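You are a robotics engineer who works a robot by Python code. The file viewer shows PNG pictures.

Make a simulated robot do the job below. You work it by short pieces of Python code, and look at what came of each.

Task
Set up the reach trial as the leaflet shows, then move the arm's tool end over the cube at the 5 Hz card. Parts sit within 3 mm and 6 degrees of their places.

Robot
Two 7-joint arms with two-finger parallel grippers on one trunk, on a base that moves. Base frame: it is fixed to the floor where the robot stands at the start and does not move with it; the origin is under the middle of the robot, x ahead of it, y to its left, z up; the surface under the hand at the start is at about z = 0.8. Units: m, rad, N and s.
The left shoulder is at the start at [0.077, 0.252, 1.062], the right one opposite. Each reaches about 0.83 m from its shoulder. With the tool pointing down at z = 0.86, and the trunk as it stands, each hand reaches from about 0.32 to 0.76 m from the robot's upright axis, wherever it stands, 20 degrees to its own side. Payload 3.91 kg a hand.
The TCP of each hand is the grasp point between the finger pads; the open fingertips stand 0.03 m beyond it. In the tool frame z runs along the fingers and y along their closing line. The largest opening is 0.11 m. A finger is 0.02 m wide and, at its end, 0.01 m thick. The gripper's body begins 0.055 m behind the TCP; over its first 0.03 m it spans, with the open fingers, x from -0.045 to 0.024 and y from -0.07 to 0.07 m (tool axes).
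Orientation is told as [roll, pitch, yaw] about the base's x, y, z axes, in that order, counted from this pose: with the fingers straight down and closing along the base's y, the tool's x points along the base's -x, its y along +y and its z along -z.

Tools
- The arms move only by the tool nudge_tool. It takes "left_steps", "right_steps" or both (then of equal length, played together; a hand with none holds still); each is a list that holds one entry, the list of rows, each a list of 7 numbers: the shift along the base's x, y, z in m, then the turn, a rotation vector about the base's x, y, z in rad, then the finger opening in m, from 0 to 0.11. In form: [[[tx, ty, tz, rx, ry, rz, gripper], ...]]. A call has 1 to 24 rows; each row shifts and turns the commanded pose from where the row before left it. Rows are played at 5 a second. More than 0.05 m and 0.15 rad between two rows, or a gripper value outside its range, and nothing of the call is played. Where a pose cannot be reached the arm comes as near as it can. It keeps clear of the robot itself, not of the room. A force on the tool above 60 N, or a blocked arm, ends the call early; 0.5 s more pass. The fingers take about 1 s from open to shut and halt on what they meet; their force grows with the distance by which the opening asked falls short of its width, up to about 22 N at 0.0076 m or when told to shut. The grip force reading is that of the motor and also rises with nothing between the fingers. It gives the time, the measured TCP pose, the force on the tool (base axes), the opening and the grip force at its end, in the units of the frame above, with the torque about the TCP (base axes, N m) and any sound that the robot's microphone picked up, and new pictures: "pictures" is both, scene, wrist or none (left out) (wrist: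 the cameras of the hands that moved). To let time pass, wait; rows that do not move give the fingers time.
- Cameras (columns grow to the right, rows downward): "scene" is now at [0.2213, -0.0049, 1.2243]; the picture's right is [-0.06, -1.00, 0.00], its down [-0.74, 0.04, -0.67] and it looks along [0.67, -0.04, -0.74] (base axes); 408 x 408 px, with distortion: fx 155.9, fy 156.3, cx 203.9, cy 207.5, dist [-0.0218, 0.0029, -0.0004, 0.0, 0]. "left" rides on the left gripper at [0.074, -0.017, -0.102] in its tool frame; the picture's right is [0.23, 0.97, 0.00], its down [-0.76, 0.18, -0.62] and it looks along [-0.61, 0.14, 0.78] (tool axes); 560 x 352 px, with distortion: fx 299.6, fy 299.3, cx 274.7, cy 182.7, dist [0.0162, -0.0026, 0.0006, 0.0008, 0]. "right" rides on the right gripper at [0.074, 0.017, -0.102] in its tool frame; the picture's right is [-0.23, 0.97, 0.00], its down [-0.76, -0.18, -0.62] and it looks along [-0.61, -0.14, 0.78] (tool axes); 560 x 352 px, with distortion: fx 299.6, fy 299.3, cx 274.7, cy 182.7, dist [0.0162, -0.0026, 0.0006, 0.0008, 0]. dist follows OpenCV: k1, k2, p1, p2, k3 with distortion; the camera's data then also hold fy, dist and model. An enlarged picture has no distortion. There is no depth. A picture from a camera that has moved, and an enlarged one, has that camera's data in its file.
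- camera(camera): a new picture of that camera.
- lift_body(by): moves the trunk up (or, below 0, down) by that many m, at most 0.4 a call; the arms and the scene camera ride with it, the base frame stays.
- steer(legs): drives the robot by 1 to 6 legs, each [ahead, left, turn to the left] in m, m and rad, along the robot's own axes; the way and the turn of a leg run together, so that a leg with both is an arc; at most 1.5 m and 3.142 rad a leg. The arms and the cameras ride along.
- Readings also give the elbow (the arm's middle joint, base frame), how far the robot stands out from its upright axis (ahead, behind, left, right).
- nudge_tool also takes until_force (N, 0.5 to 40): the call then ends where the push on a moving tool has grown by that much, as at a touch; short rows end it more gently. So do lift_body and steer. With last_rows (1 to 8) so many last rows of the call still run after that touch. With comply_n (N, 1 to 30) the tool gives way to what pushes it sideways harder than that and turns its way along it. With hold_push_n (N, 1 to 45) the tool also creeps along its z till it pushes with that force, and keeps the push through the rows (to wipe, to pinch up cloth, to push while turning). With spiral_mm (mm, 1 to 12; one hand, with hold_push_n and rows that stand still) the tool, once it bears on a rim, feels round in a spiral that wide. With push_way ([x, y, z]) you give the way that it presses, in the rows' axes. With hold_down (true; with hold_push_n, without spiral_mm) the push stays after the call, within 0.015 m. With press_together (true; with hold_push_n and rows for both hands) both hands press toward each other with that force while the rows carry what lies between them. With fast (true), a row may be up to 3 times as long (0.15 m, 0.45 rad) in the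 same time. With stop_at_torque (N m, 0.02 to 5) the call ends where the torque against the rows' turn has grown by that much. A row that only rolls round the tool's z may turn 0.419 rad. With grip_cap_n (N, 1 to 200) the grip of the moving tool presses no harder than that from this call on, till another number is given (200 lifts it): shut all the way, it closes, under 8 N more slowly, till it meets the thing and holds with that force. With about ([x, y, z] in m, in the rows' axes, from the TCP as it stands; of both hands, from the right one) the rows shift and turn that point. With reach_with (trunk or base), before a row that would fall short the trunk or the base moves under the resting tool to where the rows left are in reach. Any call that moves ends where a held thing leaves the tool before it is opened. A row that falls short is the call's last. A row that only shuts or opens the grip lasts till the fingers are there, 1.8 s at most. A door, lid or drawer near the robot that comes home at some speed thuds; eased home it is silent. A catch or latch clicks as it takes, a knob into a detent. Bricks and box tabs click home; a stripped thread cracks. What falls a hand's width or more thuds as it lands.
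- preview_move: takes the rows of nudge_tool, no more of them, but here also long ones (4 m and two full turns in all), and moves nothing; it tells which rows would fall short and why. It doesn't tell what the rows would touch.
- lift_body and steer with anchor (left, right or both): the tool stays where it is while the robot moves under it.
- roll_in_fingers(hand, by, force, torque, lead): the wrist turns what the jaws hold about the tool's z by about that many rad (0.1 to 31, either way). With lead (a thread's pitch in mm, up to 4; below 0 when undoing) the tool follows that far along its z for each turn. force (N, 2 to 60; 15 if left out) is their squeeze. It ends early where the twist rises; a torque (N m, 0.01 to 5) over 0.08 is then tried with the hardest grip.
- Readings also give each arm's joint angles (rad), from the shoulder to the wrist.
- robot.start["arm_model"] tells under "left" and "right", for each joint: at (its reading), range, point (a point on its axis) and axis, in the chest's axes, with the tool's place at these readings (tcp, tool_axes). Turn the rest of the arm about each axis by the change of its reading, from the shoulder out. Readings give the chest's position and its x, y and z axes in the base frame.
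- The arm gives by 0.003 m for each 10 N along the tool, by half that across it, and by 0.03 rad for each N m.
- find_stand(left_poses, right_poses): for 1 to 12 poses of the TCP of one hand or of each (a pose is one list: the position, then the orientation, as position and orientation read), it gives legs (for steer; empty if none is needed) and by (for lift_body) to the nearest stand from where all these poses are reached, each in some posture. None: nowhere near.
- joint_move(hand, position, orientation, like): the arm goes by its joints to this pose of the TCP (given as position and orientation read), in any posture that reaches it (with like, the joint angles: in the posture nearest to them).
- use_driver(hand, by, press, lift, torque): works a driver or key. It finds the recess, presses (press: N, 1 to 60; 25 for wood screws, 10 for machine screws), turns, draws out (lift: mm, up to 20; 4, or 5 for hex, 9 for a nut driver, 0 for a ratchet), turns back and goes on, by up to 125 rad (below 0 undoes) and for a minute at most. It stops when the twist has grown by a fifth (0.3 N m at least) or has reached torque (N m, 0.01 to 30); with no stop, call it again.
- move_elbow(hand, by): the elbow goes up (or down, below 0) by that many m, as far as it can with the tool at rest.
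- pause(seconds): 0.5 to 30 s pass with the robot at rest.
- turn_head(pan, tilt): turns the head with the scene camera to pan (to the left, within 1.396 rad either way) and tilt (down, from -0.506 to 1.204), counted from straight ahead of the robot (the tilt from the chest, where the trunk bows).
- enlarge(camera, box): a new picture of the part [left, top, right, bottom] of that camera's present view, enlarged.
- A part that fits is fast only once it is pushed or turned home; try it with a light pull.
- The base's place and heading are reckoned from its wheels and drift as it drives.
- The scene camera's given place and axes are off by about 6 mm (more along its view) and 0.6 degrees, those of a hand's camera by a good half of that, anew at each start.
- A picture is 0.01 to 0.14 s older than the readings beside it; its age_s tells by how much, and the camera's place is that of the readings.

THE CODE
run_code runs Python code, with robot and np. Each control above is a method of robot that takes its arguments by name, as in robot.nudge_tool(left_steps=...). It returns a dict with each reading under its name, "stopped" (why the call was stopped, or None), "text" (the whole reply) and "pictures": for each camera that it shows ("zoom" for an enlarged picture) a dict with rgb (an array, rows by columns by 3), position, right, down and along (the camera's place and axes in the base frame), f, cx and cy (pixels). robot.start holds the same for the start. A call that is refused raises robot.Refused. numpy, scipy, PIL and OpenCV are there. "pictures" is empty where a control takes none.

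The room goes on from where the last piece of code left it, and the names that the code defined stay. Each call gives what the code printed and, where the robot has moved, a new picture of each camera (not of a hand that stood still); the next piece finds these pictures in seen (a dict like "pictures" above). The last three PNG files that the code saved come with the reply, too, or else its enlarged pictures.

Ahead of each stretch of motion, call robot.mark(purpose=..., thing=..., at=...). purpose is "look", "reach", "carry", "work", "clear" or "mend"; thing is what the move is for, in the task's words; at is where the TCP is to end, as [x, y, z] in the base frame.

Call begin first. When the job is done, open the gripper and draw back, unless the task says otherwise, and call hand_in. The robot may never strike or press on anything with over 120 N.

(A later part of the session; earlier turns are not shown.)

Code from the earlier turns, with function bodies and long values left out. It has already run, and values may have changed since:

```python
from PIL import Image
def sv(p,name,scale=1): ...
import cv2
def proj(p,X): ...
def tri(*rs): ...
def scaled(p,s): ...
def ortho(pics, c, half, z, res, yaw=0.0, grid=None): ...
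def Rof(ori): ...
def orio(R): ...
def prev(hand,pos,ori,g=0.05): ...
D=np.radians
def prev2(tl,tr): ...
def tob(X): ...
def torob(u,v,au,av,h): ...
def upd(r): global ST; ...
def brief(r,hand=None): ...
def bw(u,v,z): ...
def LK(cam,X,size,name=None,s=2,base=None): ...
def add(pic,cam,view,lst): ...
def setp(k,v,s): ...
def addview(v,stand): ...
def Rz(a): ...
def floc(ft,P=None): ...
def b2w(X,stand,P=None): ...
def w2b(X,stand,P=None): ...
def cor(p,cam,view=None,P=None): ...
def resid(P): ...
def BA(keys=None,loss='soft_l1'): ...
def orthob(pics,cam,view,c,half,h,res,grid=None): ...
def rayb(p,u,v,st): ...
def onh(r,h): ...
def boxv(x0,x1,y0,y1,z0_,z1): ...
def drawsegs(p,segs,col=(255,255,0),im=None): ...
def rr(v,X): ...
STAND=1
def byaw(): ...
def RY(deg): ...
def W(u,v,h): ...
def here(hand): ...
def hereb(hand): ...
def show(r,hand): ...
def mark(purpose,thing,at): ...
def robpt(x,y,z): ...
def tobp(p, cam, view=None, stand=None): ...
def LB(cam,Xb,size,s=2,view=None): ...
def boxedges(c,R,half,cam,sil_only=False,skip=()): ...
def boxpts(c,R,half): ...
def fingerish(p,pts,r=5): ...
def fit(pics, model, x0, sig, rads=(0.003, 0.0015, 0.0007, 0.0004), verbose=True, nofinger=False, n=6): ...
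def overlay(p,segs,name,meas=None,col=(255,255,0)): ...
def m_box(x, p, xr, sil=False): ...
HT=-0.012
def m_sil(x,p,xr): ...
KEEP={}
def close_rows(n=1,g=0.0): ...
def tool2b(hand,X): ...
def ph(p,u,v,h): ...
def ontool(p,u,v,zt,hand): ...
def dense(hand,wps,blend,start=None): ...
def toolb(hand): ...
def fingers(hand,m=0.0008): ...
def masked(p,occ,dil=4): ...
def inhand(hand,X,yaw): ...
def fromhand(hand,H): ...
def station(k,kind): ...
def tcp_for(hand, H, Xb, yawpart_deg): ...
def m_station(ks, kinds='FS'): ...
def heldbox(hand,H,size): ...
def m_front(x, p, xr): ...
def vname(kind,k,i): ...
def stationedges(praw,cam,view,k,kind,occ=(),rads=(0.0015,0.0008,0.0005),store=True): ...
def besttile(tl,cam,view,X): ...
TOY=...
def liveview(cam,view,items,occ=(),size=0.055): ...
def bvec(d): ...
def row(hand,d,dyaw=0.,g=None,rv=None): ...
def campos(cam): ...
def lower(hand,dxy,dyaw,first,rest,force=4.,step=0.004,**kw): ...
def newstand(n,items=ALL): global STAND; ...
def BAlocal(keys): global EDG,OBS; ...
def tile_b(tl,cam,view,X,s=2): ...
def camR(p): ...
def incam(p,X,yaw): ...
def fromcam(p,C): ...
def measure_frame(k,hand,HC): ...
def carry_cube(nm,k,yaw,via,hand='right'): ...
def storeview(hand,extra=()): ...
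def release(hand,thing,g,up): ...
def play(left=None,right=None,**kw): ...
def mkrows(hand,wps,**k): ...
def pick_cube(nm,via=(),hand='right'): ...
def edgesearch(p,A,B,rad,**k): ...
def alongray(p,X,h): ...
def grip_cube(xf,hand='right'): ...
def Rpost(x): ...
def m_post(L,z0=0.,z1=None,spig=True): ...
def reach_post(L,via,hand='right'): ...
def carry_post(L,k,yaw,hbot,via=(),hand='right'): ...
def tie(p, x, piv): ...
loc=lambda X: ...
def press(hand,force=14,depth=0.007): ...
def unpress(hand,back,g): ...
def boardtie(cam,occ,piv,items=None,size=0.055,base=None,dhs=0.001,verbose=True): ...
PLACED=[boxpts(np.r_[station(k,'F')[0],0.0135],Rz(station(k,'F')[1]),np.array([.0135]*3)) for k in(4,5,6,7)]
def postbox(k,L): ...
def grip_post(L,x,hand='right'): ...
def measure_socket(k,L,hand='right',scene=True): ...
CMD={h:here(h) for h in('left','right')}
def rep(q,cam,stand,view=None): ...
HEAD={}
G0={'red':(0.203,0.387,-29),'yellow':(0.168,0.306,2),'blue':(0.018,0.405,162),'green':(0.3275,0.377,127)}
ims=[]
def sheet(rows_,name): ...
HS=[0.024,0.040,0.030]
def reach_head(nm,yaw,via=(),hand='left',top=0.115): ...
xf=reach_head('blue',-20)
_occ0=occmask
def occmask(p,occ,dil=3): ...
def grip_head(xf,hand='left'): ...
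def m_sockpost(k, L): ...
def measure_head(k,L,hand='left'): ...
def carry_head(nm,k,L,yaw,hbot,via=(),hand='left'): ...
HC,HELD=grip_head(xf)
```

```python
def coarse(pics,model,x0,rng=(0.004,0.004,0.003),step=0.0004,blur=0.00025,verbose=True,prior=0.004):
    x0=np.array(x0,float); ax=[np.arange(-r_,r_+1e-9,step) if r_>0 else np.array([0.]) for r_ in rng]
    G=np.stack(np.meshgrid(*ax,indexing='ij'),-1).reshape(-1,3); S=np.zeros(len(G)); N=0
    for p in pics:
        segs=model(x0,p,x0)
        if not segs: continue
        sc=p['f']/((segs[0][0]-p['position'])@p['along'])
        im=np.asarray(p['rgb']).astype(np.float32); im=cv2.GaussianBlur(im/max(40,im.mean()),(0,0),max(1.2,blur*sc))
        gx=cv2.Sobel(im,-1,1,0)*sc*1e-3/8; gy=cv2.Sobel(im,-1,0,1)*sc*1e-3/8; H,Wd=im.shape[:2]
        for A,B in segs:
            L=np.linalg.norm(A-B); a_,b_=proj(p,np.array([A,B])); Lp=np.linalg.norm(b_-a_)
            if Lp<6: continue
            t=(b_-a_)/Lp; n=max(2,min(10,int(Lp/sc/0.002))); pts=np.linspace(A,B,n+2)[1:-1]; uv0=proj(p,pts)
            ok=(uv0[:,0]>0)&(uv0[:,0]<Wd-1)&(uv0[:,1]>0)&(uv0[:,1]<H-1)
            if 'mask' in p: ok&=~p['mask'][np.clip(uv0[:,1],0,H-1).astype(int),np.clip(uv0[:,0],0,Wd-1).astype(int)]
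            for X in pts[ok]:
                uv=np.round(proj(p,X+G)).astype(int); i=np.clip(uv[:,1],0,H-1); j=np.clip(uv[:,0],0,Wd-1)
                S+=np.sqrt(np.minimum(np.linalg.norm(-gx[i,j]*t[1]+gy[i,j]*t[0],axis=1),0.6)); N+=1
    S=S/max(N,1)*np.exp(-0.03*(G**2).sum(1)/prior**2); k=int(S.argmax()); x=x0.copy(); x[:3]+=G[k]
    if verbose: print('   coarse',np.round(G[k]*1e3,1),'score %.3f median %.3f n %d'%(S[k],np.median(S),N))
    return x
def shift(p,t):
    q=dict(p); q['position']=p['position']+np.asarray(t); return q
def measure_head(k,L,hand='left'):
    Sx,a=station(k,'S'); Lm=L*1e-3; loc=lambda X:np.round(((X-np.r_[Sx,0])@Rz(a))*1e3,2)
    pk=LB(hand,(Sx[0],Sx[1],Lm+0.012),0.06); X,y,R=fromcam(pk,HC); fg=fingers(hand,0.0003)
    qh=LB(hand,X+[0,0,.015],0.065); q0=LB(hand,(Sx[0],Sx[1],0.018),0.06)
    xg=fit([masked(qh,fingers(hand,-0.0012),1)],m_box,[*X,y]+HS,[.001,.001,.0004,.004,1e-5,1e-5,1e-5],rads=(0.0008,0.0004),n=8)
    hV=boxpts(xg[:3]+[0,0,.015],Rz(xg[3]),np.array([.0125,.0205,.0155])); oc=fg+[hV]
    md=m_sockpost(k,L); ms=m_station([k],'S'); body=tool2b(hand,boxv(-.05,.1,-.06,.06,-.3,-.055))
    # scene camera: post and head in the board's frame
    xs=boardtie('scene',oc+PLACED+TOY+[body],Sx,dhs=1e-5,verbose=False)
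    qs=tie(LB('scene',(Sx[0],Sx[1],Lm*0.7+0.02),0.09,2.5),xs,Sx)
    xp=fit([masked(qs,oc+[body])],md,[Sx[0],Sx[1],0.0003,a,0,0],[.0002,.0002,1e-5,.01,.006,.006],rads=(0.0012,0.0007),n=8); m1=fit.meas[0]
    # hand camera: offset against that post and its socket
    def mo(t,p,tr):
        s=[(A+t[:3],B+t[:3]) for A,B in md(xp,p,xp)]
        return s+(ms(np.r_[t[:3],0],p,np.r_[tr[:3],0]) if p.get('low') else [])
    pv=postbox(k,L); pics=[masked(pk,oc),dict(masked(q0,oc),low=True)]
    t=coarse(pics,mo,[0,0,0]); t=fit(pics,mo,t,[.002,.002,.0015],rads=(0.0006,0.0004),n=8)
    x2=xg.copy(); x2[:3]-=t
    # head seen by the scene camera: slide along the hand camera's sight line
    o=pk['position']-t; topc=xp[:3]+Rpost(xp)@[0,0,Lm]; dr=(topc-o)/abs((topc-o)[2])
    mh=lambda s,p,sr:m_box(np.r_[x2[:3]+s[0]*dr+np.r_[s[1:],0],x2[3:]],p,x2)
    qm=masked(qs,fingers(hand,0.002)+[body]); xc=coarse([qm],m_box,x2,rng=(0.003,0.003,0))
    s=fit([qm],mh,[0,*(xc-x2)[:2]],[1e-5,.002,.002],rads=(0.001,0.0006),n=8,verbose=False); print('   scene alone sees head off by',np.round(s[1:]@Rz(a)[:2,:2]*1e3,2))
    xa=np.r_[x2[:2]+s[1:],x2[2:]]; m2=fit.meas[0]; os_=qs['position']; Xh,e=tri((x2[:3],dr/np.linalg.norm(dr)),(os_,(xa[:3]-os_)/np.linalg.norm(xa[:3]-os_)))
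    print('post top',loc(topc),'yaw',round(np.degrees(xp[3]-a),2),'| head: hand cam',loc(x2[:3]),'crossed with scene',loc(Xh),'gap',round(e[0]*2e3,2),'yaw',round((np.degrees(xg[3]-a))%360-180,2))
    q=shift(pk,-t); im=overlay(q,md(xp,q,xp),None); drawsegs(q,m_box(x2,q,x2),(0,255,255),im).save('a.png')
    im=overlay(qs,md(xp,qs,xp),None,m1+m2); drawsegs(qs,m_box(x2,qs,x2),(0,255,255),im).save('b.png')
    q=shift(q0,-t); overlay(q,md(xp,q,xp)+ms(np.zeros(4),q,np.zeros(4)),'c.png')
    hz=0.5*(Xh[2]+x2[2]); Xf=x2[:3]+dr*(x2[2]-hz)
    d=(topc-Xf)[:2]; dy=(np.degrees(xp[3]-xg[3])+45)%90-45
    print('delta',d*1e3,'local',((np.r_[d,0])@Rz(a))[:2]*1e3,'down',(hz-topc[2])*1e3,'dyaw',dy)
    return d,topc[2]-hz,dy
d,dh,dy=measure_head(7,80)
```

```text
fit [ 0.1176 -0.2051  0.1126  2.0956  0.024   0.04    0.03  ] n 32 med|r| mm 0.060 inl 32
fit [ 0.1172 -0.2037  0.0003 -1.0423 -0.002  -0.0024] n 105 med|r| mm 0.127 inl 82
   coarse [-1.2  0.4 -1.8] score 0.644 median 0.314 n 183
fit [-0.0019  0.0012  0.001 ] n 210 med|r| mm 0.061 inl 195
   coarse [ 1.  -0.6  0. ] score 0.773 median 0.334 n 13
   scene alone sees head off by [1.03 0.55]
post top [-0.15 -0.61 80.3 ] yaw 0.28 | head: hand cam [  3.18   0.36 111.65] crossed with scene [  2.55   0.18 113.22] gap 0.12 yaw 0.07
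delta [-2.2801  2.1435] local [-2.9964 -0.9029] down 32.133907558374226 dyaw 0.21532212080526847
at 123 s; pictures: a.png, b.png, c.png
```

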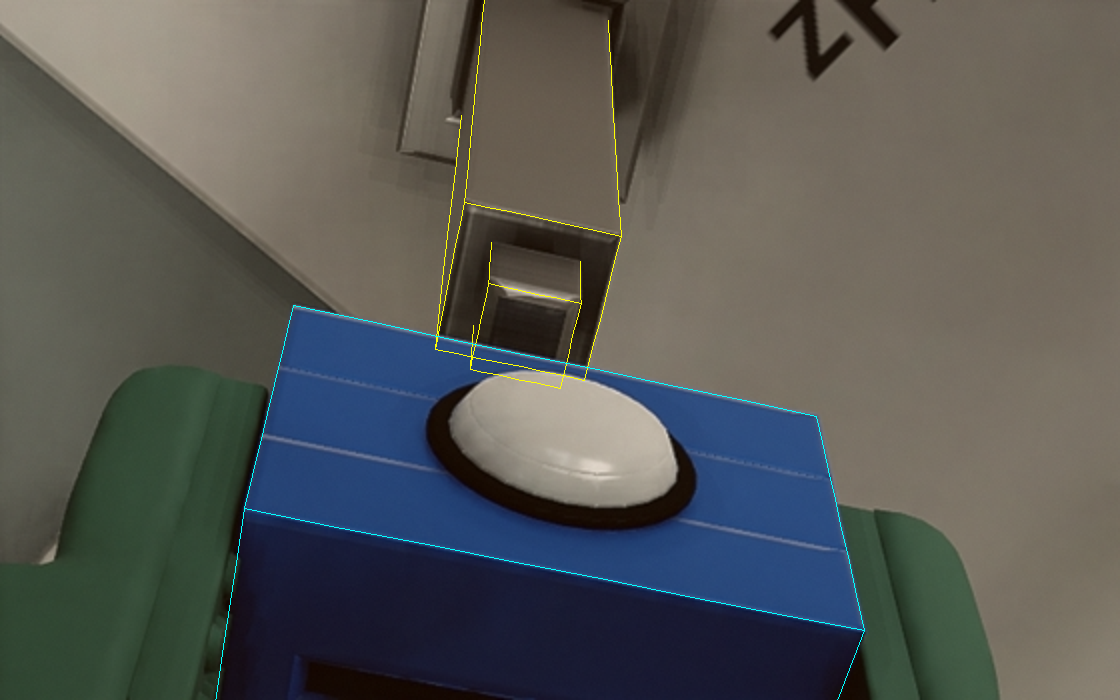

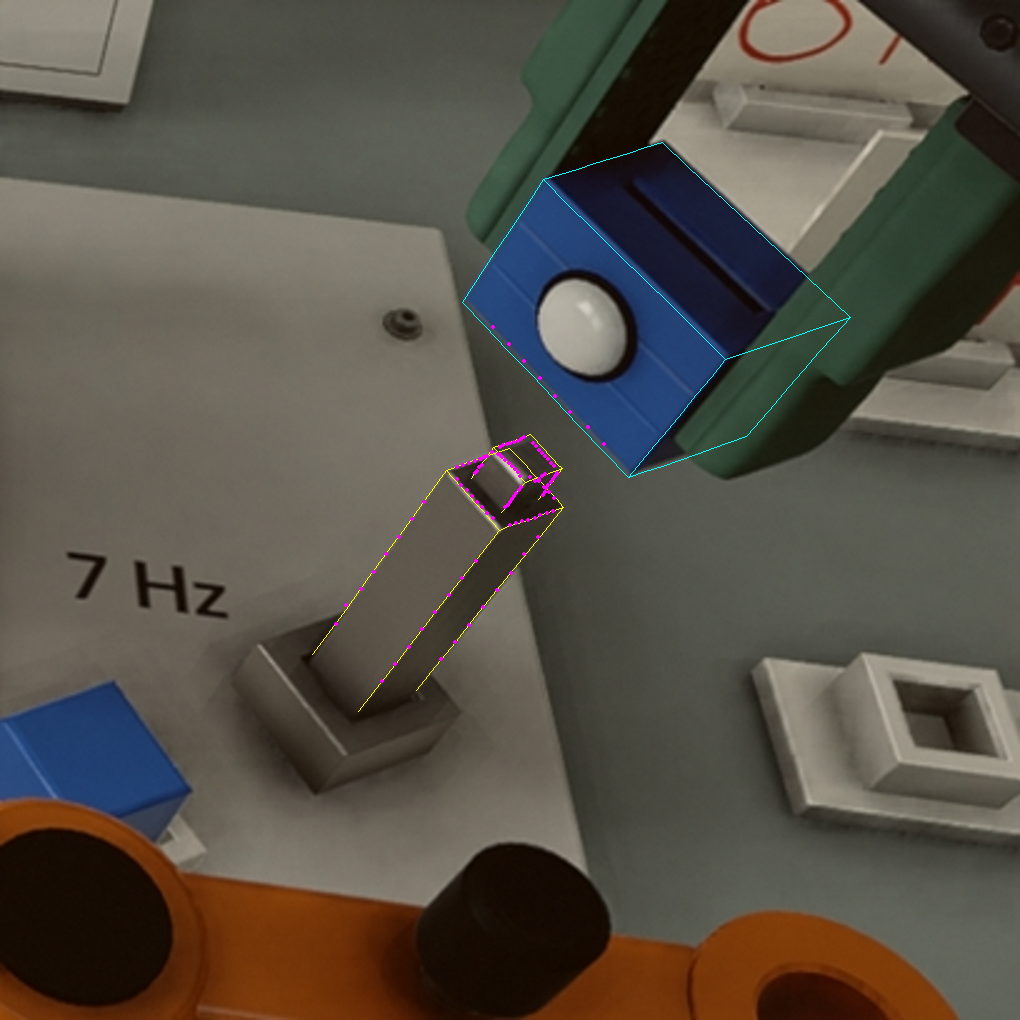

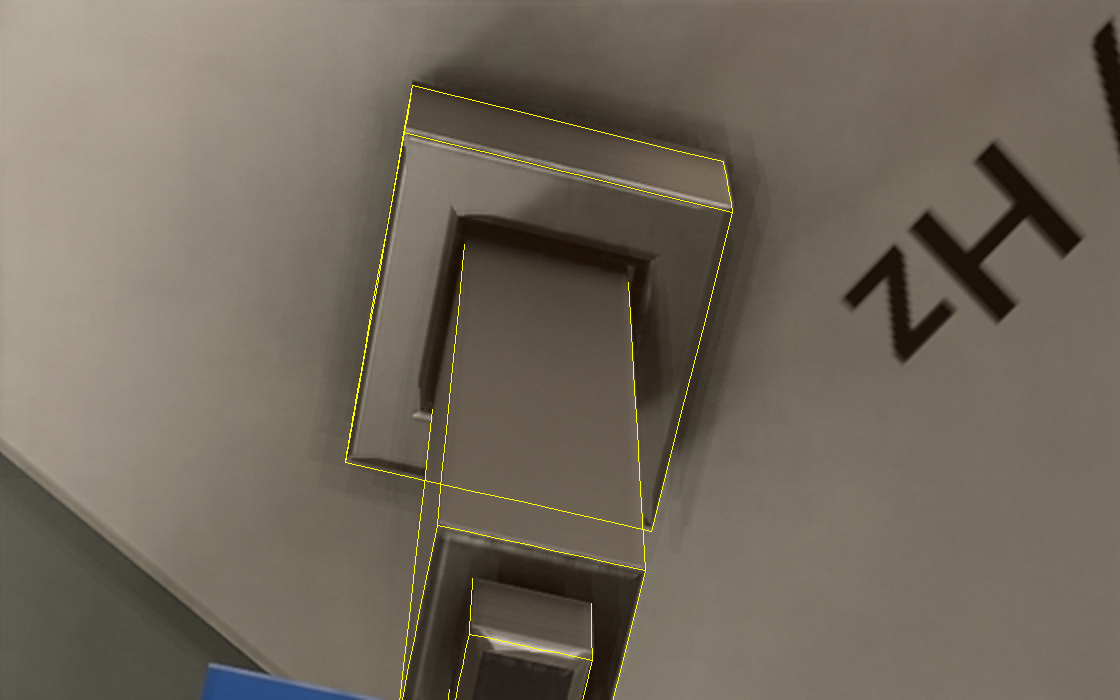

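```python
Sx,a=station(7,'S')
dl=(Rz(a)@np.array([-0.00285,-0.00085,0]))[:2]
r=lower('left',dl,0,0.012,0.033-0.012+0.007,force=10)
sv(LB('scene',(Sx[0],Sx[1],0.08),0.08),'b.png'); sv(LB('left',(Sx[0],Sx[1],0.085),0.065),'a.png')
```

```text
[left] rows 9 moved-commanded (board, mm) [-0.6  0.8  7.5]
left t=125.8 b=[ 0.1167 -0.2035  0.1168] yaw=-60.08 rp=[ 0.06 -0.11] F=[1.3, -0.7, 0.6] T=[-0.01, -0.07, 0.01] w=0.0395 gf=22.4 elbow=[0.0708 0.0993 0.2851] q=[2.244, -0.079, -1.538, 1.204, 1.665, -1.632, 0.471] stopped=stopped in row 9 (left hand): the force on the tool changed by as much as was asked; the commanded pose now lies on the row's line, as far along as the tool got
   > left joints allow a turn about the tool's z of: [3.491, -2.443]
   > heard: snap
   > stopped in row 9 (left hand): the force on the tool changed by as much as was asked; the commanded pose now lies on the row's line, as far along as the tool got
   went (mm): camera [ -2.7   1.8 -31.7] tcp [ -2.7   2.9 -32.5]
at 126 s; pictures: scene, left, b.png, a.png
```

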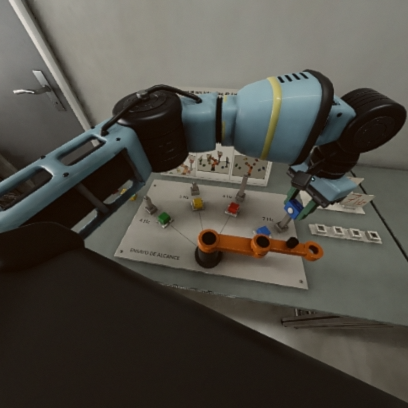

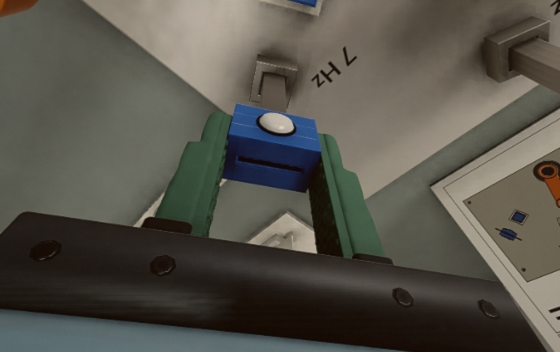

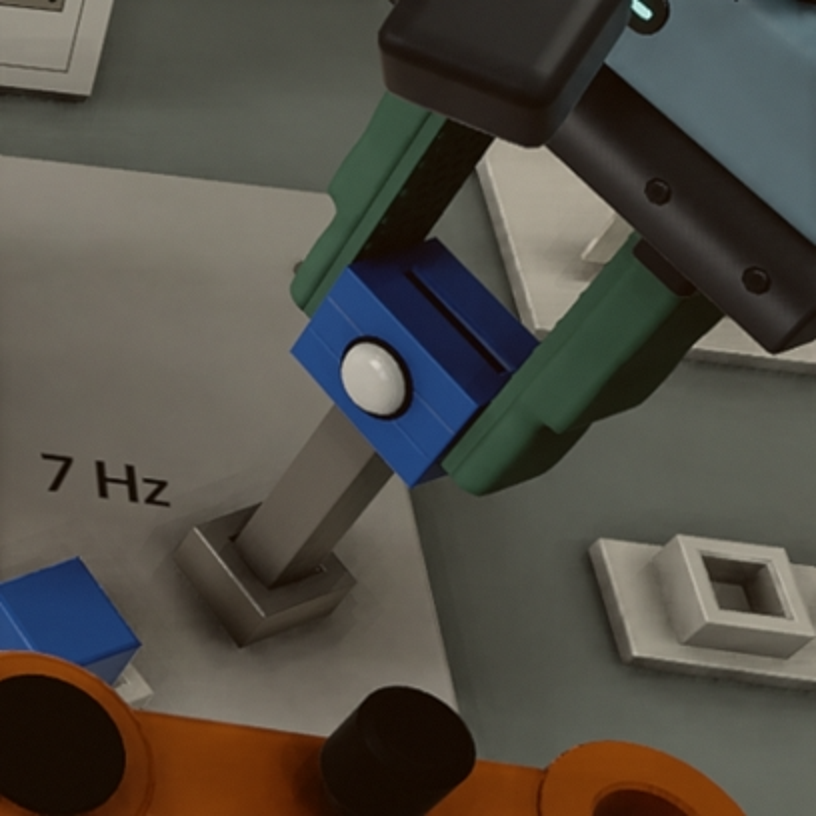

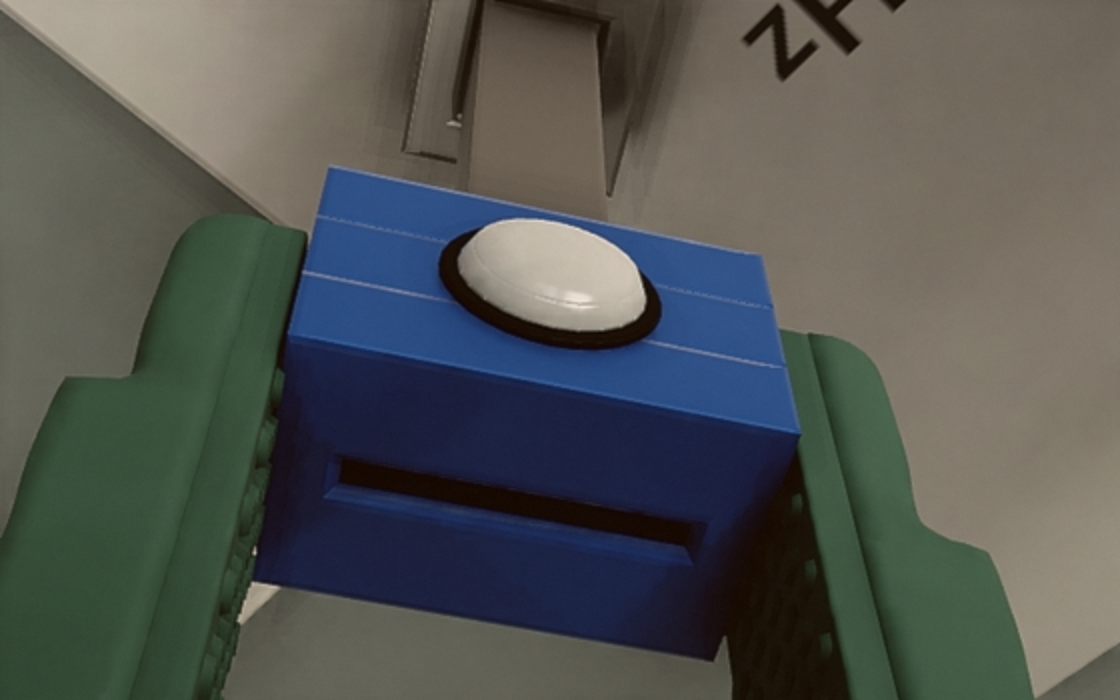

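```python
ims=[]
for k,L in((4,60),(5,40),(6,100)):
    Sx,a=station(k,'S'); p=LB('scene',(Sx[0],Sx[1],L*5e-4),0.06+L*4e-4,2.5); ms=m_station([k],'S')
    t=fit([masked(p,[postbox(k,L)])],ms,[0,0,0,0],[.002,.002,1e-5,1e-5],rads=(0.0015,0.0008),n=8); q=tie(p,t,Sx); md=m_sockpost(k,L)
    x=fit([q],md,[Sx[0],Sx[1],0.0005,a,0,0],[1e-5,1e-5,.003,.01,.001,.001],rads=(0.002,0.001,0.0006),n=8)
    print(k,'foot height mm',x[2]*1e3)
    ims.append(overlay(q,md(x,q,x)+ms(np.zeros(4),q,np.zeros(4)),None).crop((280,130,740,900)))
sheet([ims],'a.png')
```

```text
fit [-0.001  -0.0003 -0.     -0.    ] n 56 med|r| mm 0.093 inl 45
fit [ 0.1174  0.2038  0.0004  1.0494  0.0002 -0.0004] n 93 med|r| mm 0.202 inl 53
4 foot height mm 0.39047503855173893
fit [ 0.0001  0.0001 -0.      0.    ] n 61 med|r| mm 0.122 inl 48
fit [ 0.221   0.0803 -0.0011  0.3678 -0.0001  0.0115] n 99 med|r| mm 0.137 inl 75
5 foot height mm -1.0943662999189747
fit [-0.0011 -0.0001 -0.     -0.    ] n 58 med|r| mm 0.174 inl 35
fit [ 0.221  -0.0805  0.0008 -0.3494  0.0002 -0.0012] n 97 med|r| mm 0.201 inl 70
6 foot height mm 0.7469248362434215
at 126 s; pictures: a.png
```

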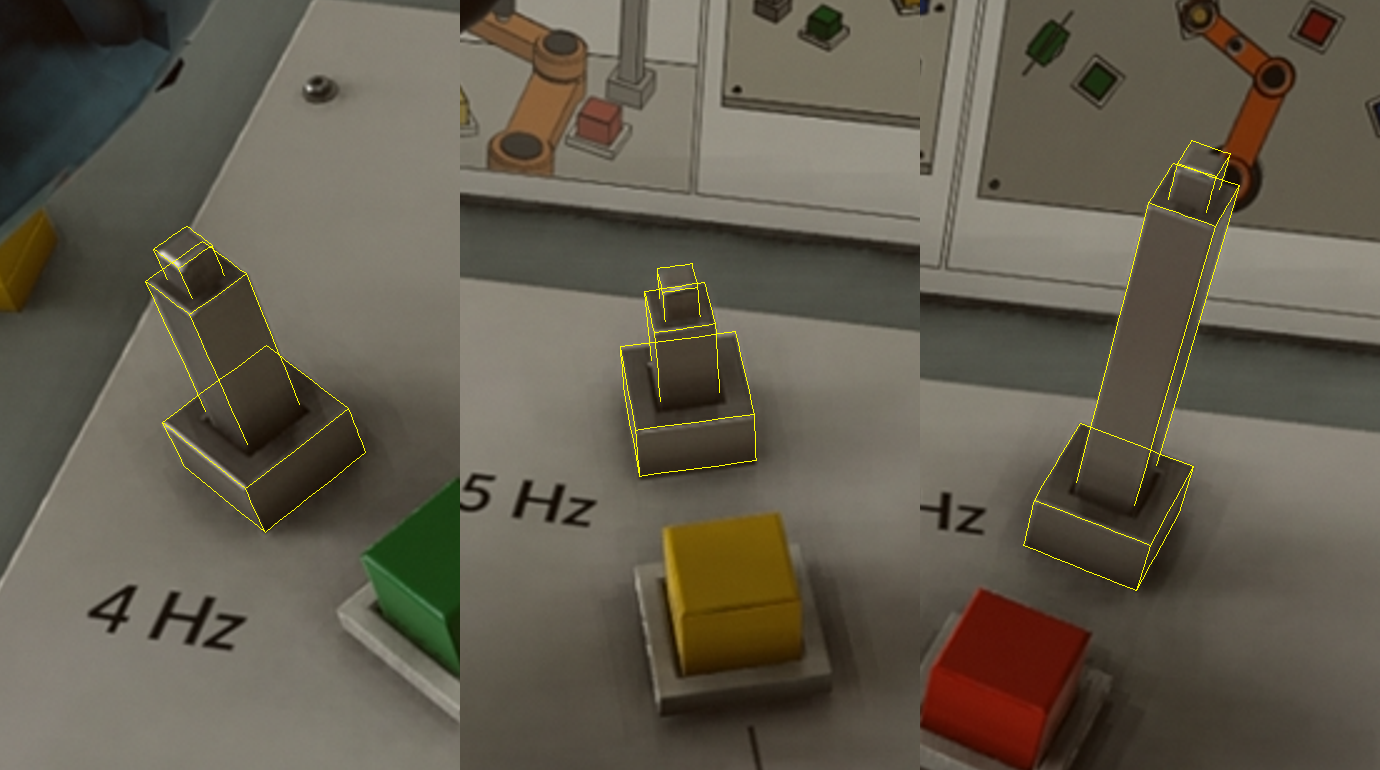

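```python
def headbox(k,L): c,a=station(k,'S'); return boxpts(np.r_[c,L*1e-3+.0153],Rz(a),np.array([.0135,.021,.0155]))
PLACED.append(headbox(7,80))
up=release('left','blue lamp head',0.06,0.19)
xf=reach_head('red',-28,via=[up,(W(0.165,0.22,0.175),RY(-35))])
```

```text
[left] rows 1 moved-commanded (board, mm) [-0.1 -0.   0.4]
   [left] rows 19 moved-commanded (board, mm) [ 1.8 -0.3 -4.5]
left t=130.9 b=[0.1906 0.3884 0.0219] yaw=-28.39 rp=[0.06 0.17] F=[0.5, -0.1, 0.4] T=[0.01, 0.02, -0.01] w=0.0597 gf=0.0 elbow=[-0.0836  0.5242  0.237 ] q=[1.963, 1.417, -1.485, 1.751, 1.531, -1.499, 0.068] stopped=None
   > left joints allow a turn about the tool's z of: [2.967, -2.793]
fit [ 0.1871  0.3891 -0.0109 -0.483   0.024   0.04    0.03  ] n 42 med|r| mm 0.034 inl 42
in tool [ 0.0033 -0.0011  0.0328] 0.7192495160699399
at 131 s; pictures: scene, left, a.png
```

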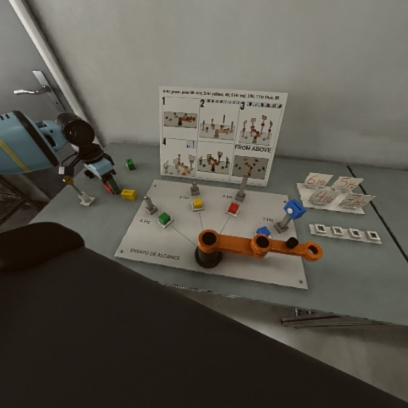

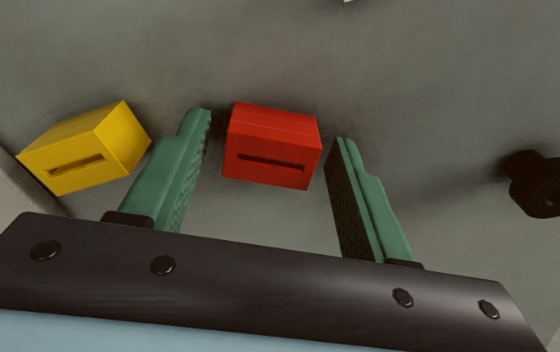

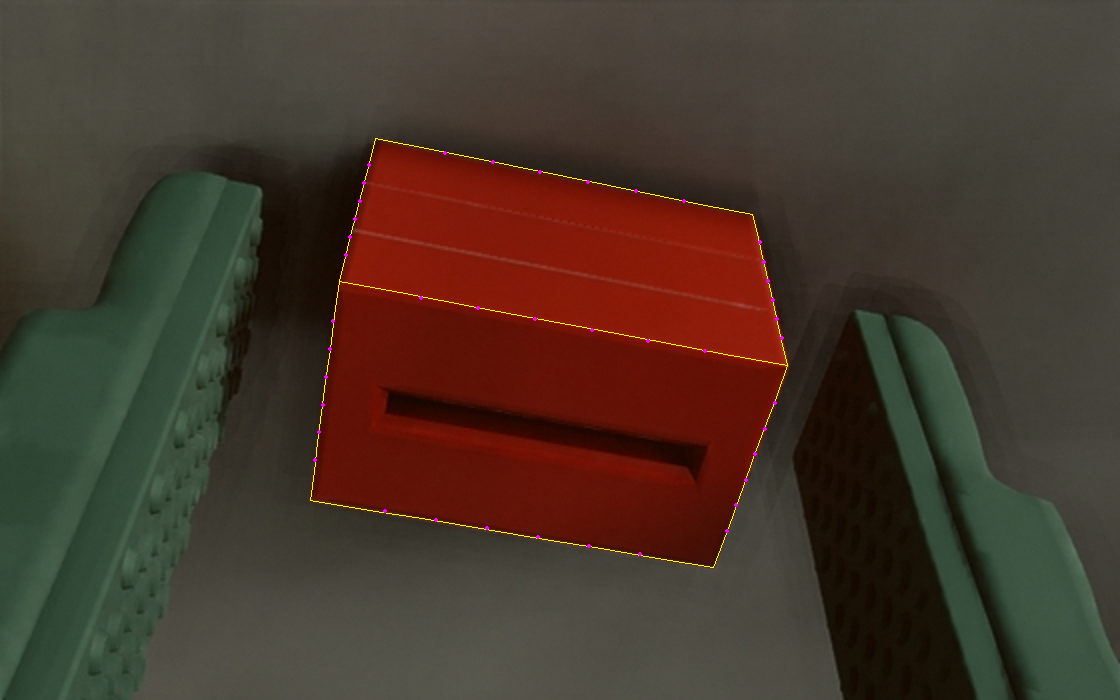

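```python
def carry_head(nm,k,L,yaw,hbot,via=(),hand='left',w=0.147):
    Sx,a=station(k,'S'); hb=L*1e-3+0.035
    pt,Rt=tcp_for(hand,HELD,(Sx[0],Sx[1],hb),np.degrees(a)+180); p0=w2b(CMD[hand][0],STAND); off=HELD[0][2]
    assert np.allclose(Rt,RY(yaw),atol=0.02)
    mark('carry',nm+' lamp head',pt-[0,0,0.035])
    wps=[(W(p0[0],p0[1],0.08+off),None)]+[(W(u,v,h+off),RY(y)) for u,v,h,y in via]+[(pt+[0,0,max(hbot-hb,0.04)],Rt),(pt,Rt)]
    rows=mkrows(hand,wps,blend=[0.03]+[0.07]*len(via)+[0.018],v=0.046,w=w)
    r=play(**{hand:rows},**({'fast':True} if w>0.15 else {})); show(r,hand); assert not r['stopped']
    return measure_head(k,L,hand)
HC,HELD=grip_head(xf); print(HELD)
d,dh,dy=carry_head('red',6,100,-200,0.175,via=[(0.195,0.24,0.15,-90),(0.21,0.07,0.175,-150)],w=0.2)
```

```text
[left] rows 1 moved-commanded (board, mm) [-0.2  0.4  2.8]
left t=131.7 b=[0.1904 0.3888 0.0247] yaw=-28.39 rp=[0.06 0.17] F=[-0.5, -0.9, 0.5] T=[-0.02, 0.02, 0.02] w=0.0395 gf=22.2 elbow=[-0.0836  0.5242  0.237 ] q=[1.963, 1.417, -1.484, 1.752, 1.531, -1.499, 0.068] stopped=None
   > left joints allow a turn about the tool's z of: [2.967, -2.793]
fit [ 0.1879  0.3896 -0.011  -0.4938  0.024   0.04    0.03  ] n 32 med|r| mm 0.055 inl 32
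(array([ 0.0024, -0.    ,  0.0358]), np.float64(0.0))
   [left] rows 20 moved-commanded (board, mm) [-4.4 -1.3  1.6]
left t=136.2 b=[ 0.2153 -0.0809  0.1723] yaw=160.28 rp=[ 0.11 -0.06] F=[0.6, 1.2, 0.6] T=[-0.01, -0.03, -0.01] w=0.0395 gf=21.9 elbow=[0.0924 0.2003 0.302 ] q=[2.295, 0.218, -1.464, 1.222, 1.674, -1.754, -2.234] stopped=None
   > left joints allow a turn about the tool's z of: [0.698, -5.236]
fit [ 0.2183 -0.0801  0.1355  2.8021  0.024   0.04    0.03  ] n 33 med|r| mm 0.025 inl 33
fit [ 0.221  -0.08    0.0003 -0.3697 -0.0003 -0.0043] n 102 med|r| mm 0.123 inl 85
   coarse [ 0.   0.8 -0.2] score 0.627 median 0.318 n 163
fit [0.0004 0.0006 0.0007] n 170 med|r| mm 0.073 inl 153
   coarse [1.8 0.2 0. ] score 0.732 median 0.349 n 27
   scene alone sees head off by [1.47 0.78]
post top [ -0.01   0.06 100.3 ] yaw -1.17 | head: hand cam [ -2.82  -1.29 134.76] crossed with scene [ -2.5   -0.97 135.63] gap 0.5 yaw 0.56
delta [2.9165 0.3365] local [2.6252 1.3144] down 34.89929231676504 dyaw -1.7332254270693
at 136 s; pictures: scene, left, a.png, b.png, c.png
```

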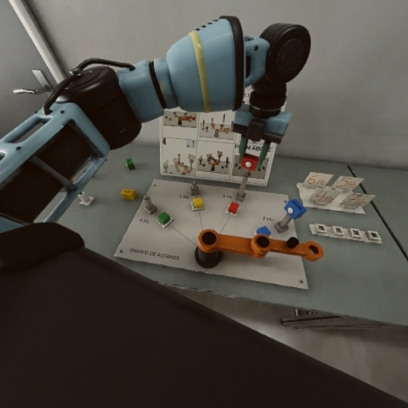

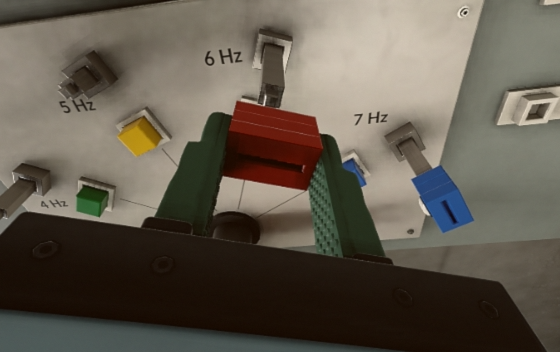

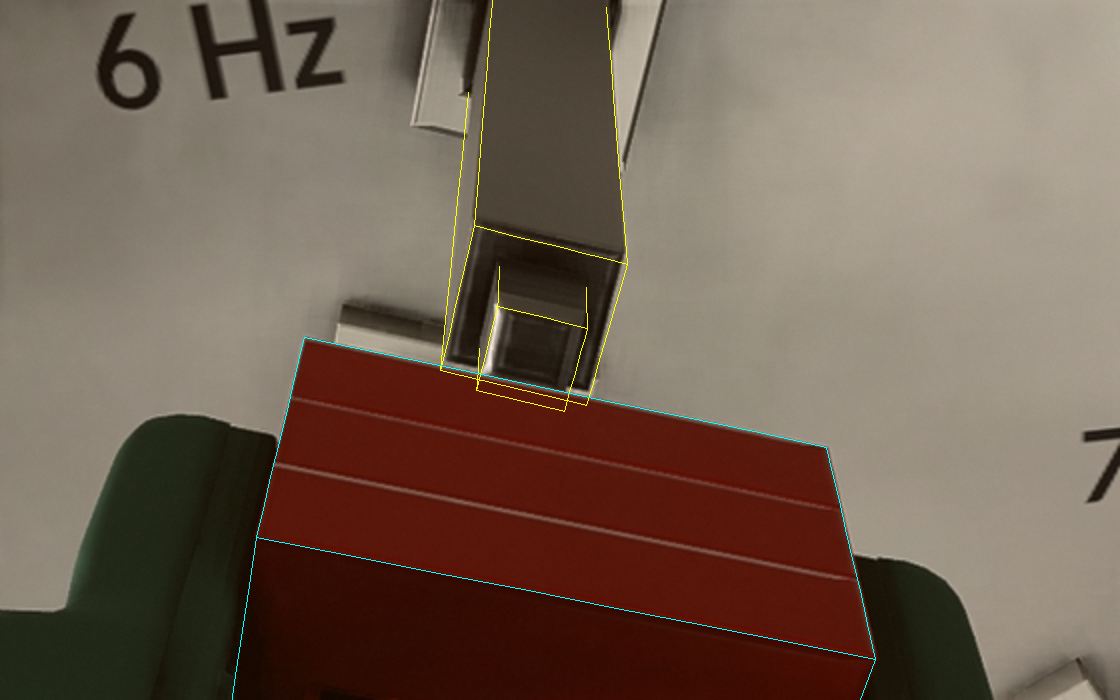

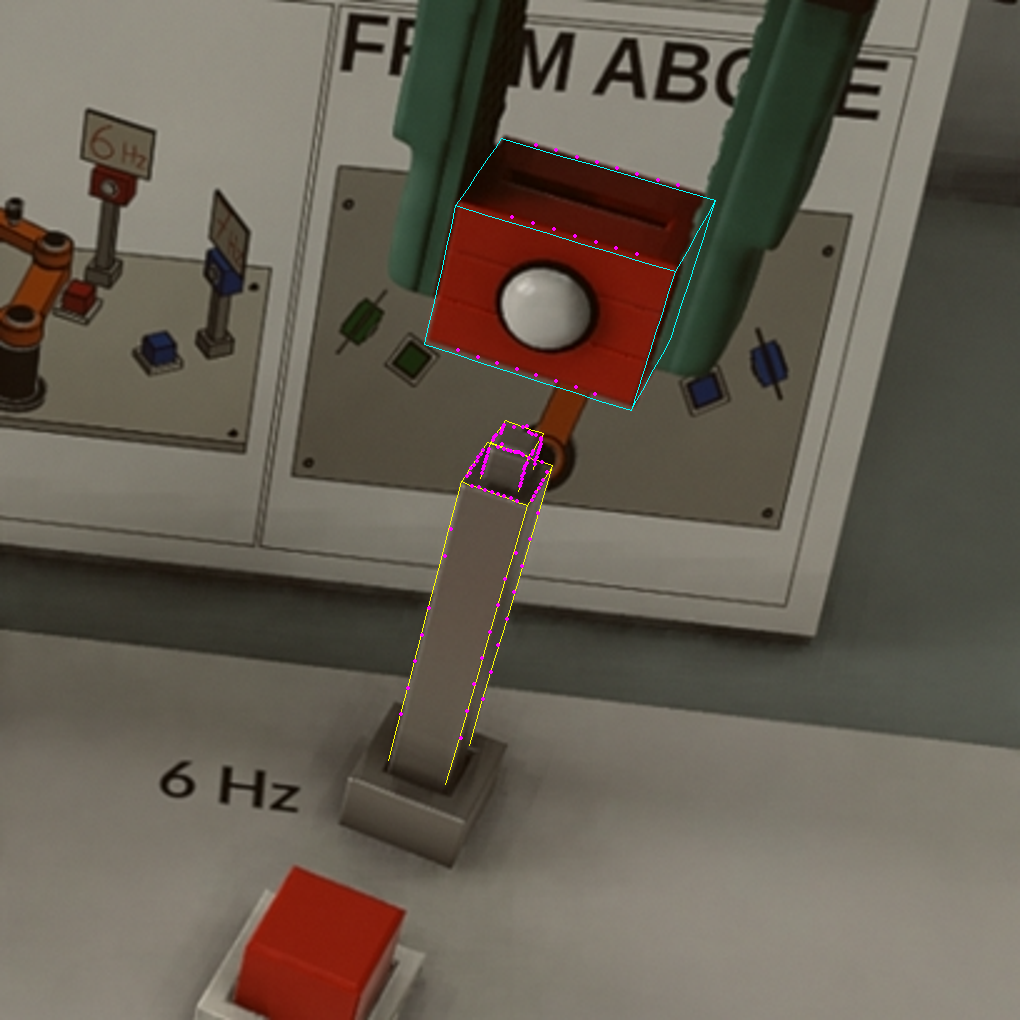

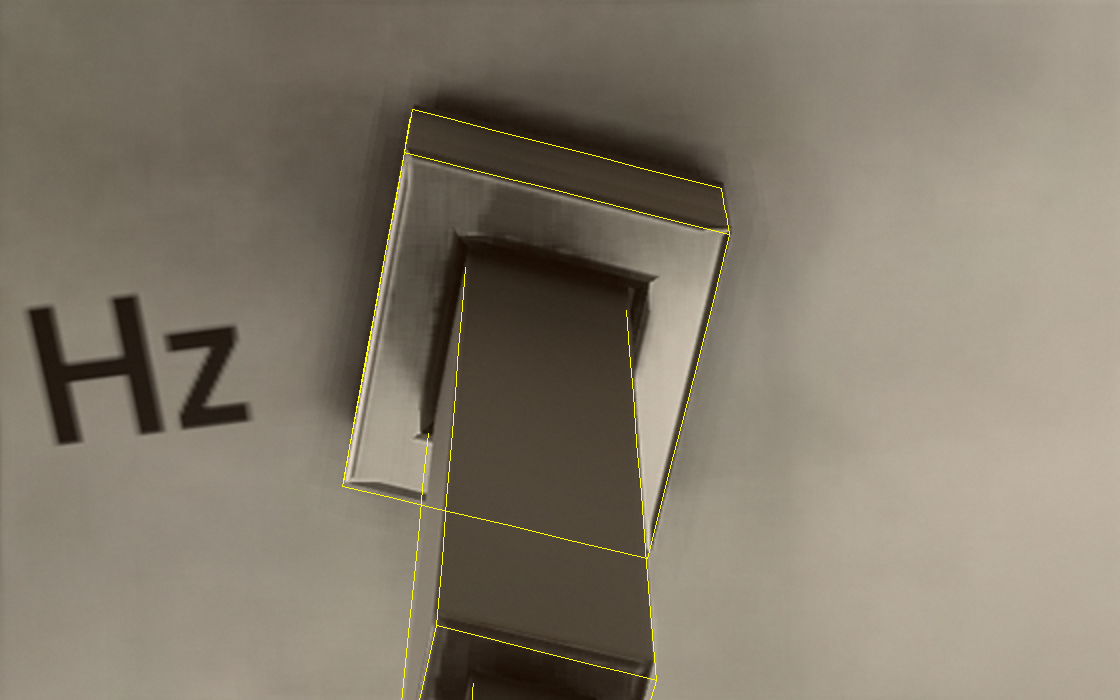

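```python
Sx,a=station(6,'S')
storeview('left',PLACED+[heldbox('left',HELD,[.03,.044,.032])])
dl=(Rz(a)@np.array([0.0028,0.00115,0]))[:2]
r=lower('left',dl,-0.5,0.013,0.035-0.013+0.007,force=10)
sv(LB('scene',(Sx[0],Sx[1],0.09),0.08),'b.png')
```

```text
L14 [2, 5, 4, 4, 0, 4, 0, 4]
   [left] rows 10 moved-commanded (board, mm) [1.7 1.5 5.3]
left t=139.1 b=[ 0.2201 -0.0793  0.1356] yaw=159.82 rp=[ 0.46 -0.34] F=[-0.6, -0.6, 0.3] T=[0.04, 0.11, -0.04] w=0.0395 gf=22.2 elbow=[0.0946 0.1986 0.28  ] q=[2.231, 0.23, -1.475, 1.236, 1.628, -1.71, -2.248] stopped=stopped in row 10 (left hand): the force on the tool changed by as much as was asked; the commanded pose now lies on the row's line, as far along as the tool got
   > left joints allow a turn about the tool's z of: [0.698, -5.236]
   > heard: snap
   > stopped in row 10 (left hand): the force on the tool changed by as much as was asked; the commanded pose now lies on the row's line, as far along as the tool got
   went (mm): camera [  4.1   1.  -35. ] tcp [  4.7   1.6 -36.7]
at 139 s; pictures: scene, left, b.png
```

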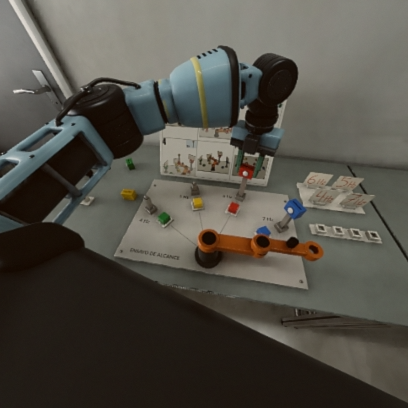

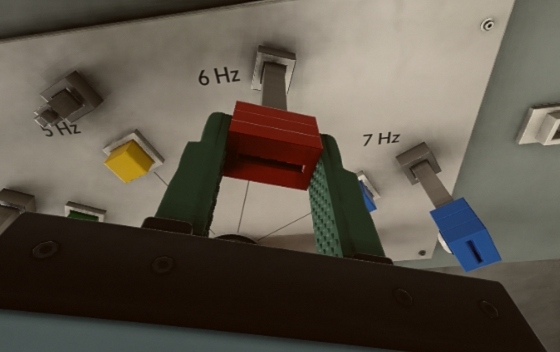

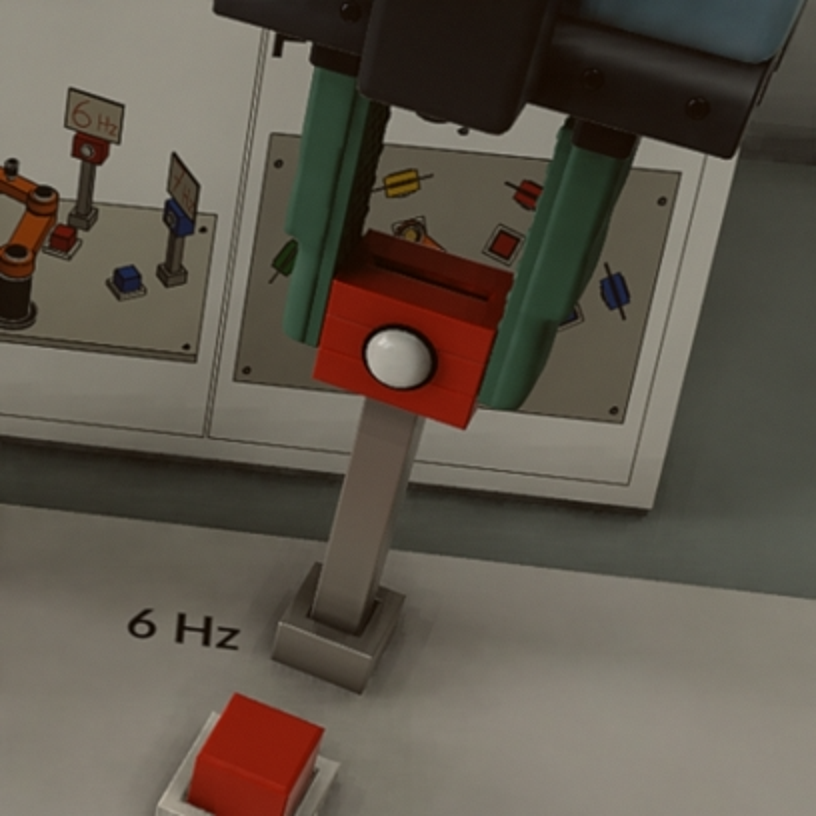

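```python
PLACED.append(headbox(6,100))
up=release('left','red lamp head',0.06,0.2)
xf=reach_head('yellow',-177,via=[up,(W(0.19,0.17,0.18),RY(-185))],top=0.125)
```

```text
[left] rows 1 moved-commanded (board, mm) [0.  0.3 0.2]
   [left] rows 14 moved-commanded (board, mm) [ 1.5 -0.3  0.2]
left t=142.8 b=[0.1675 0.3064 0.0264] yaw=182.68 rp=[0.   0.23] F=[-0.6, -0.3, -0.1] T=[-0.02, 0.02, -0.02] w=0.0598 gf=0.1 elbow=[-0.0603  0.5169  0.2358] q=[2.04, 1.344, -1.548, 1.953, 1.522, -1.51, -2.253] stopped=None
   > left joints allow a turn about the tool's z of: [0.698, -5.236]
fit [ 0.1674  0.3081 -0.0114  0.0559  0.024   0.04    0.03  ] n 41 med|r| mm 0.027 inl 41
in tool [-0.0002 -0.0017  0.0378] -179.4795701530459
at 143 s; pictures: scene, left, a.png
```

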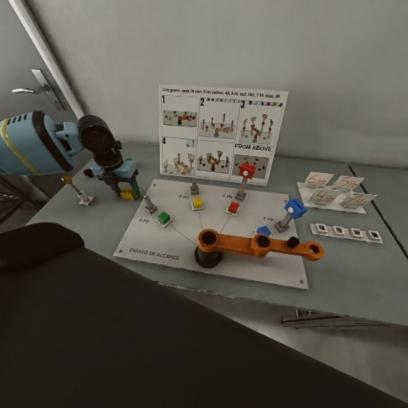

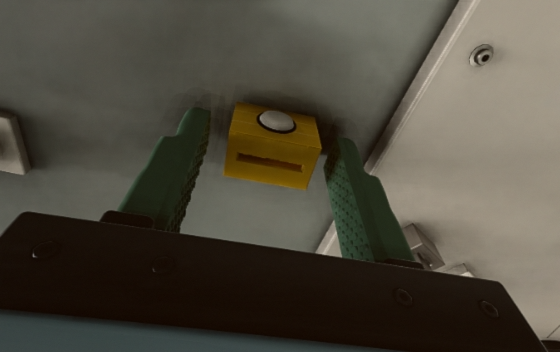

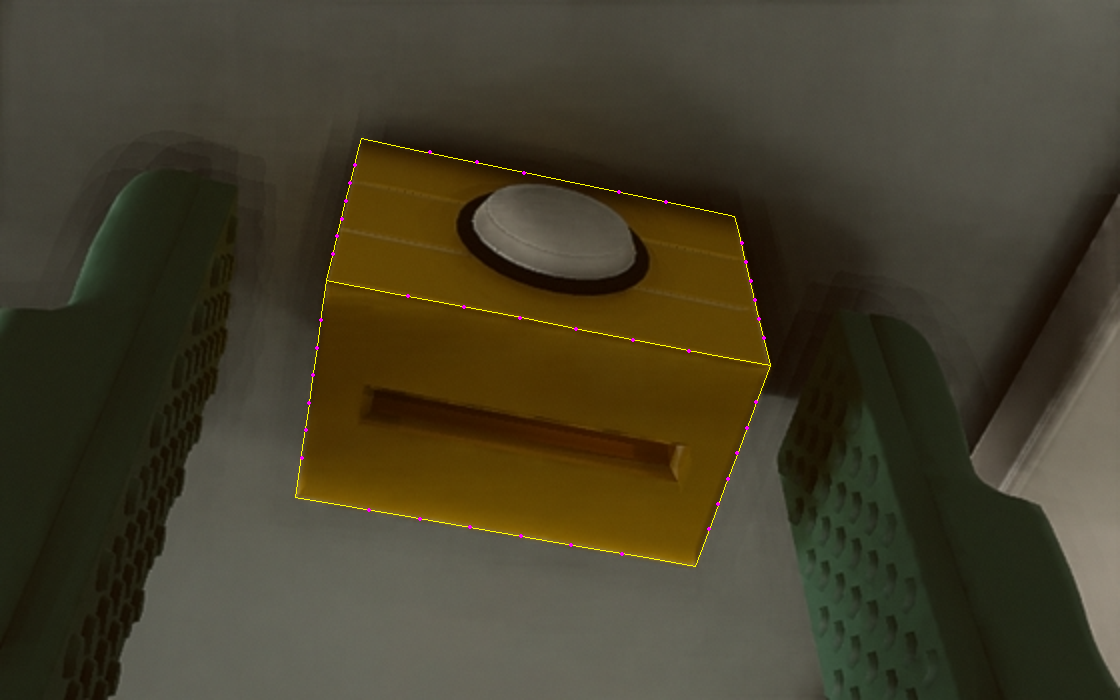

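```python
HC,HELD=grip_head(xf); print(HELD)
d,dh,dy=carry_head('yellow',5,40,20,0.115,via=[(0.185,0.24,0.11,-112),(0.205,0.16,0.118,-46)],w=0.21)
```

```text
[left] rows 1 moved-commanded (board, mm) [-0.1 -0.   0.2]
left t=143.6 b=[0.1674 0.3064 0.0266] yaw=182.68 rp=[0.06 0.34] F=[0.0, -0.4, 0.7] T=[0.02, 0.02, 0.03] w=0.0393 gf=22.3 elbow=[-0.0603  0.5169  0.2358] q=[2.04, 1.344, -1.548, 1.953, 1.52, -1.51, -2.251] stopped=None
   > left joints allow a turn about the tool's z of: [0.698, -5.236]
fit [ 0.1675  0.3082 -0.0112  0.0531  0.024   0.04    0.03  ] n 31 med|r| mm 0.018 inl 31
(array([-0.0001, -0.    ,  0.0379]), np.float64(-3.141592653589793))
   [left] rows 21 moved-commanded (board, mm) [-1.8 -0.6 -0.1]
left t=148.5 b=[0.2198 0.08   0.1132] yaw=20.19 rp=[-0.06  0.  ] F=[-0.7, -0.5, -0.9] T=[0.03, 0.04, 0.01] w=0.0393 gf=22.0 elbow=[0.0755 0.3503 0.2746] q=[2.231, 0.691, -1.541, 1.632, 1.651, -1.655, 1.527] stopped=None
   > left joints allow a turn about the tool's z of: [4.538, -1.396]
fit [ 0.2198  0.0791  0.0739 -2.7864  0.024   0.04    0.03  ] n 32 med|r| mm 0.052 inl 32
fit [0.2176 0.0804 0.0003 0.342  0.0582 0.0012] n 99 med|r| mm 0.201 inl 74
   coarse [-0.8 -1.2  1.4] score 0.619 median 0.369 n 118
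fit [-0.0016 -0.0014  0.0038] n 166 med|r| mm 0.130 inl 149
   coarse [3.  0.6 0. ] score 0.645 median 0.261 n 17
   scene alone sees head off by [ 3.81 -0.64]
post top [-1.01  0.48 40.23] yaw -0.38 | head: hand cam [ 0.38  0.02 70.05] crossed with scene [-1.68 -0.23 74.98] gap 0.42 yaw 0.38
delta [-0.5406  0.5324] local [-0.3263  0.685 ] down 32.28235861525538 dyaw -0.7568921857066471
at 148 s; pictures: scene, left, a.png, b.png, c.png
```

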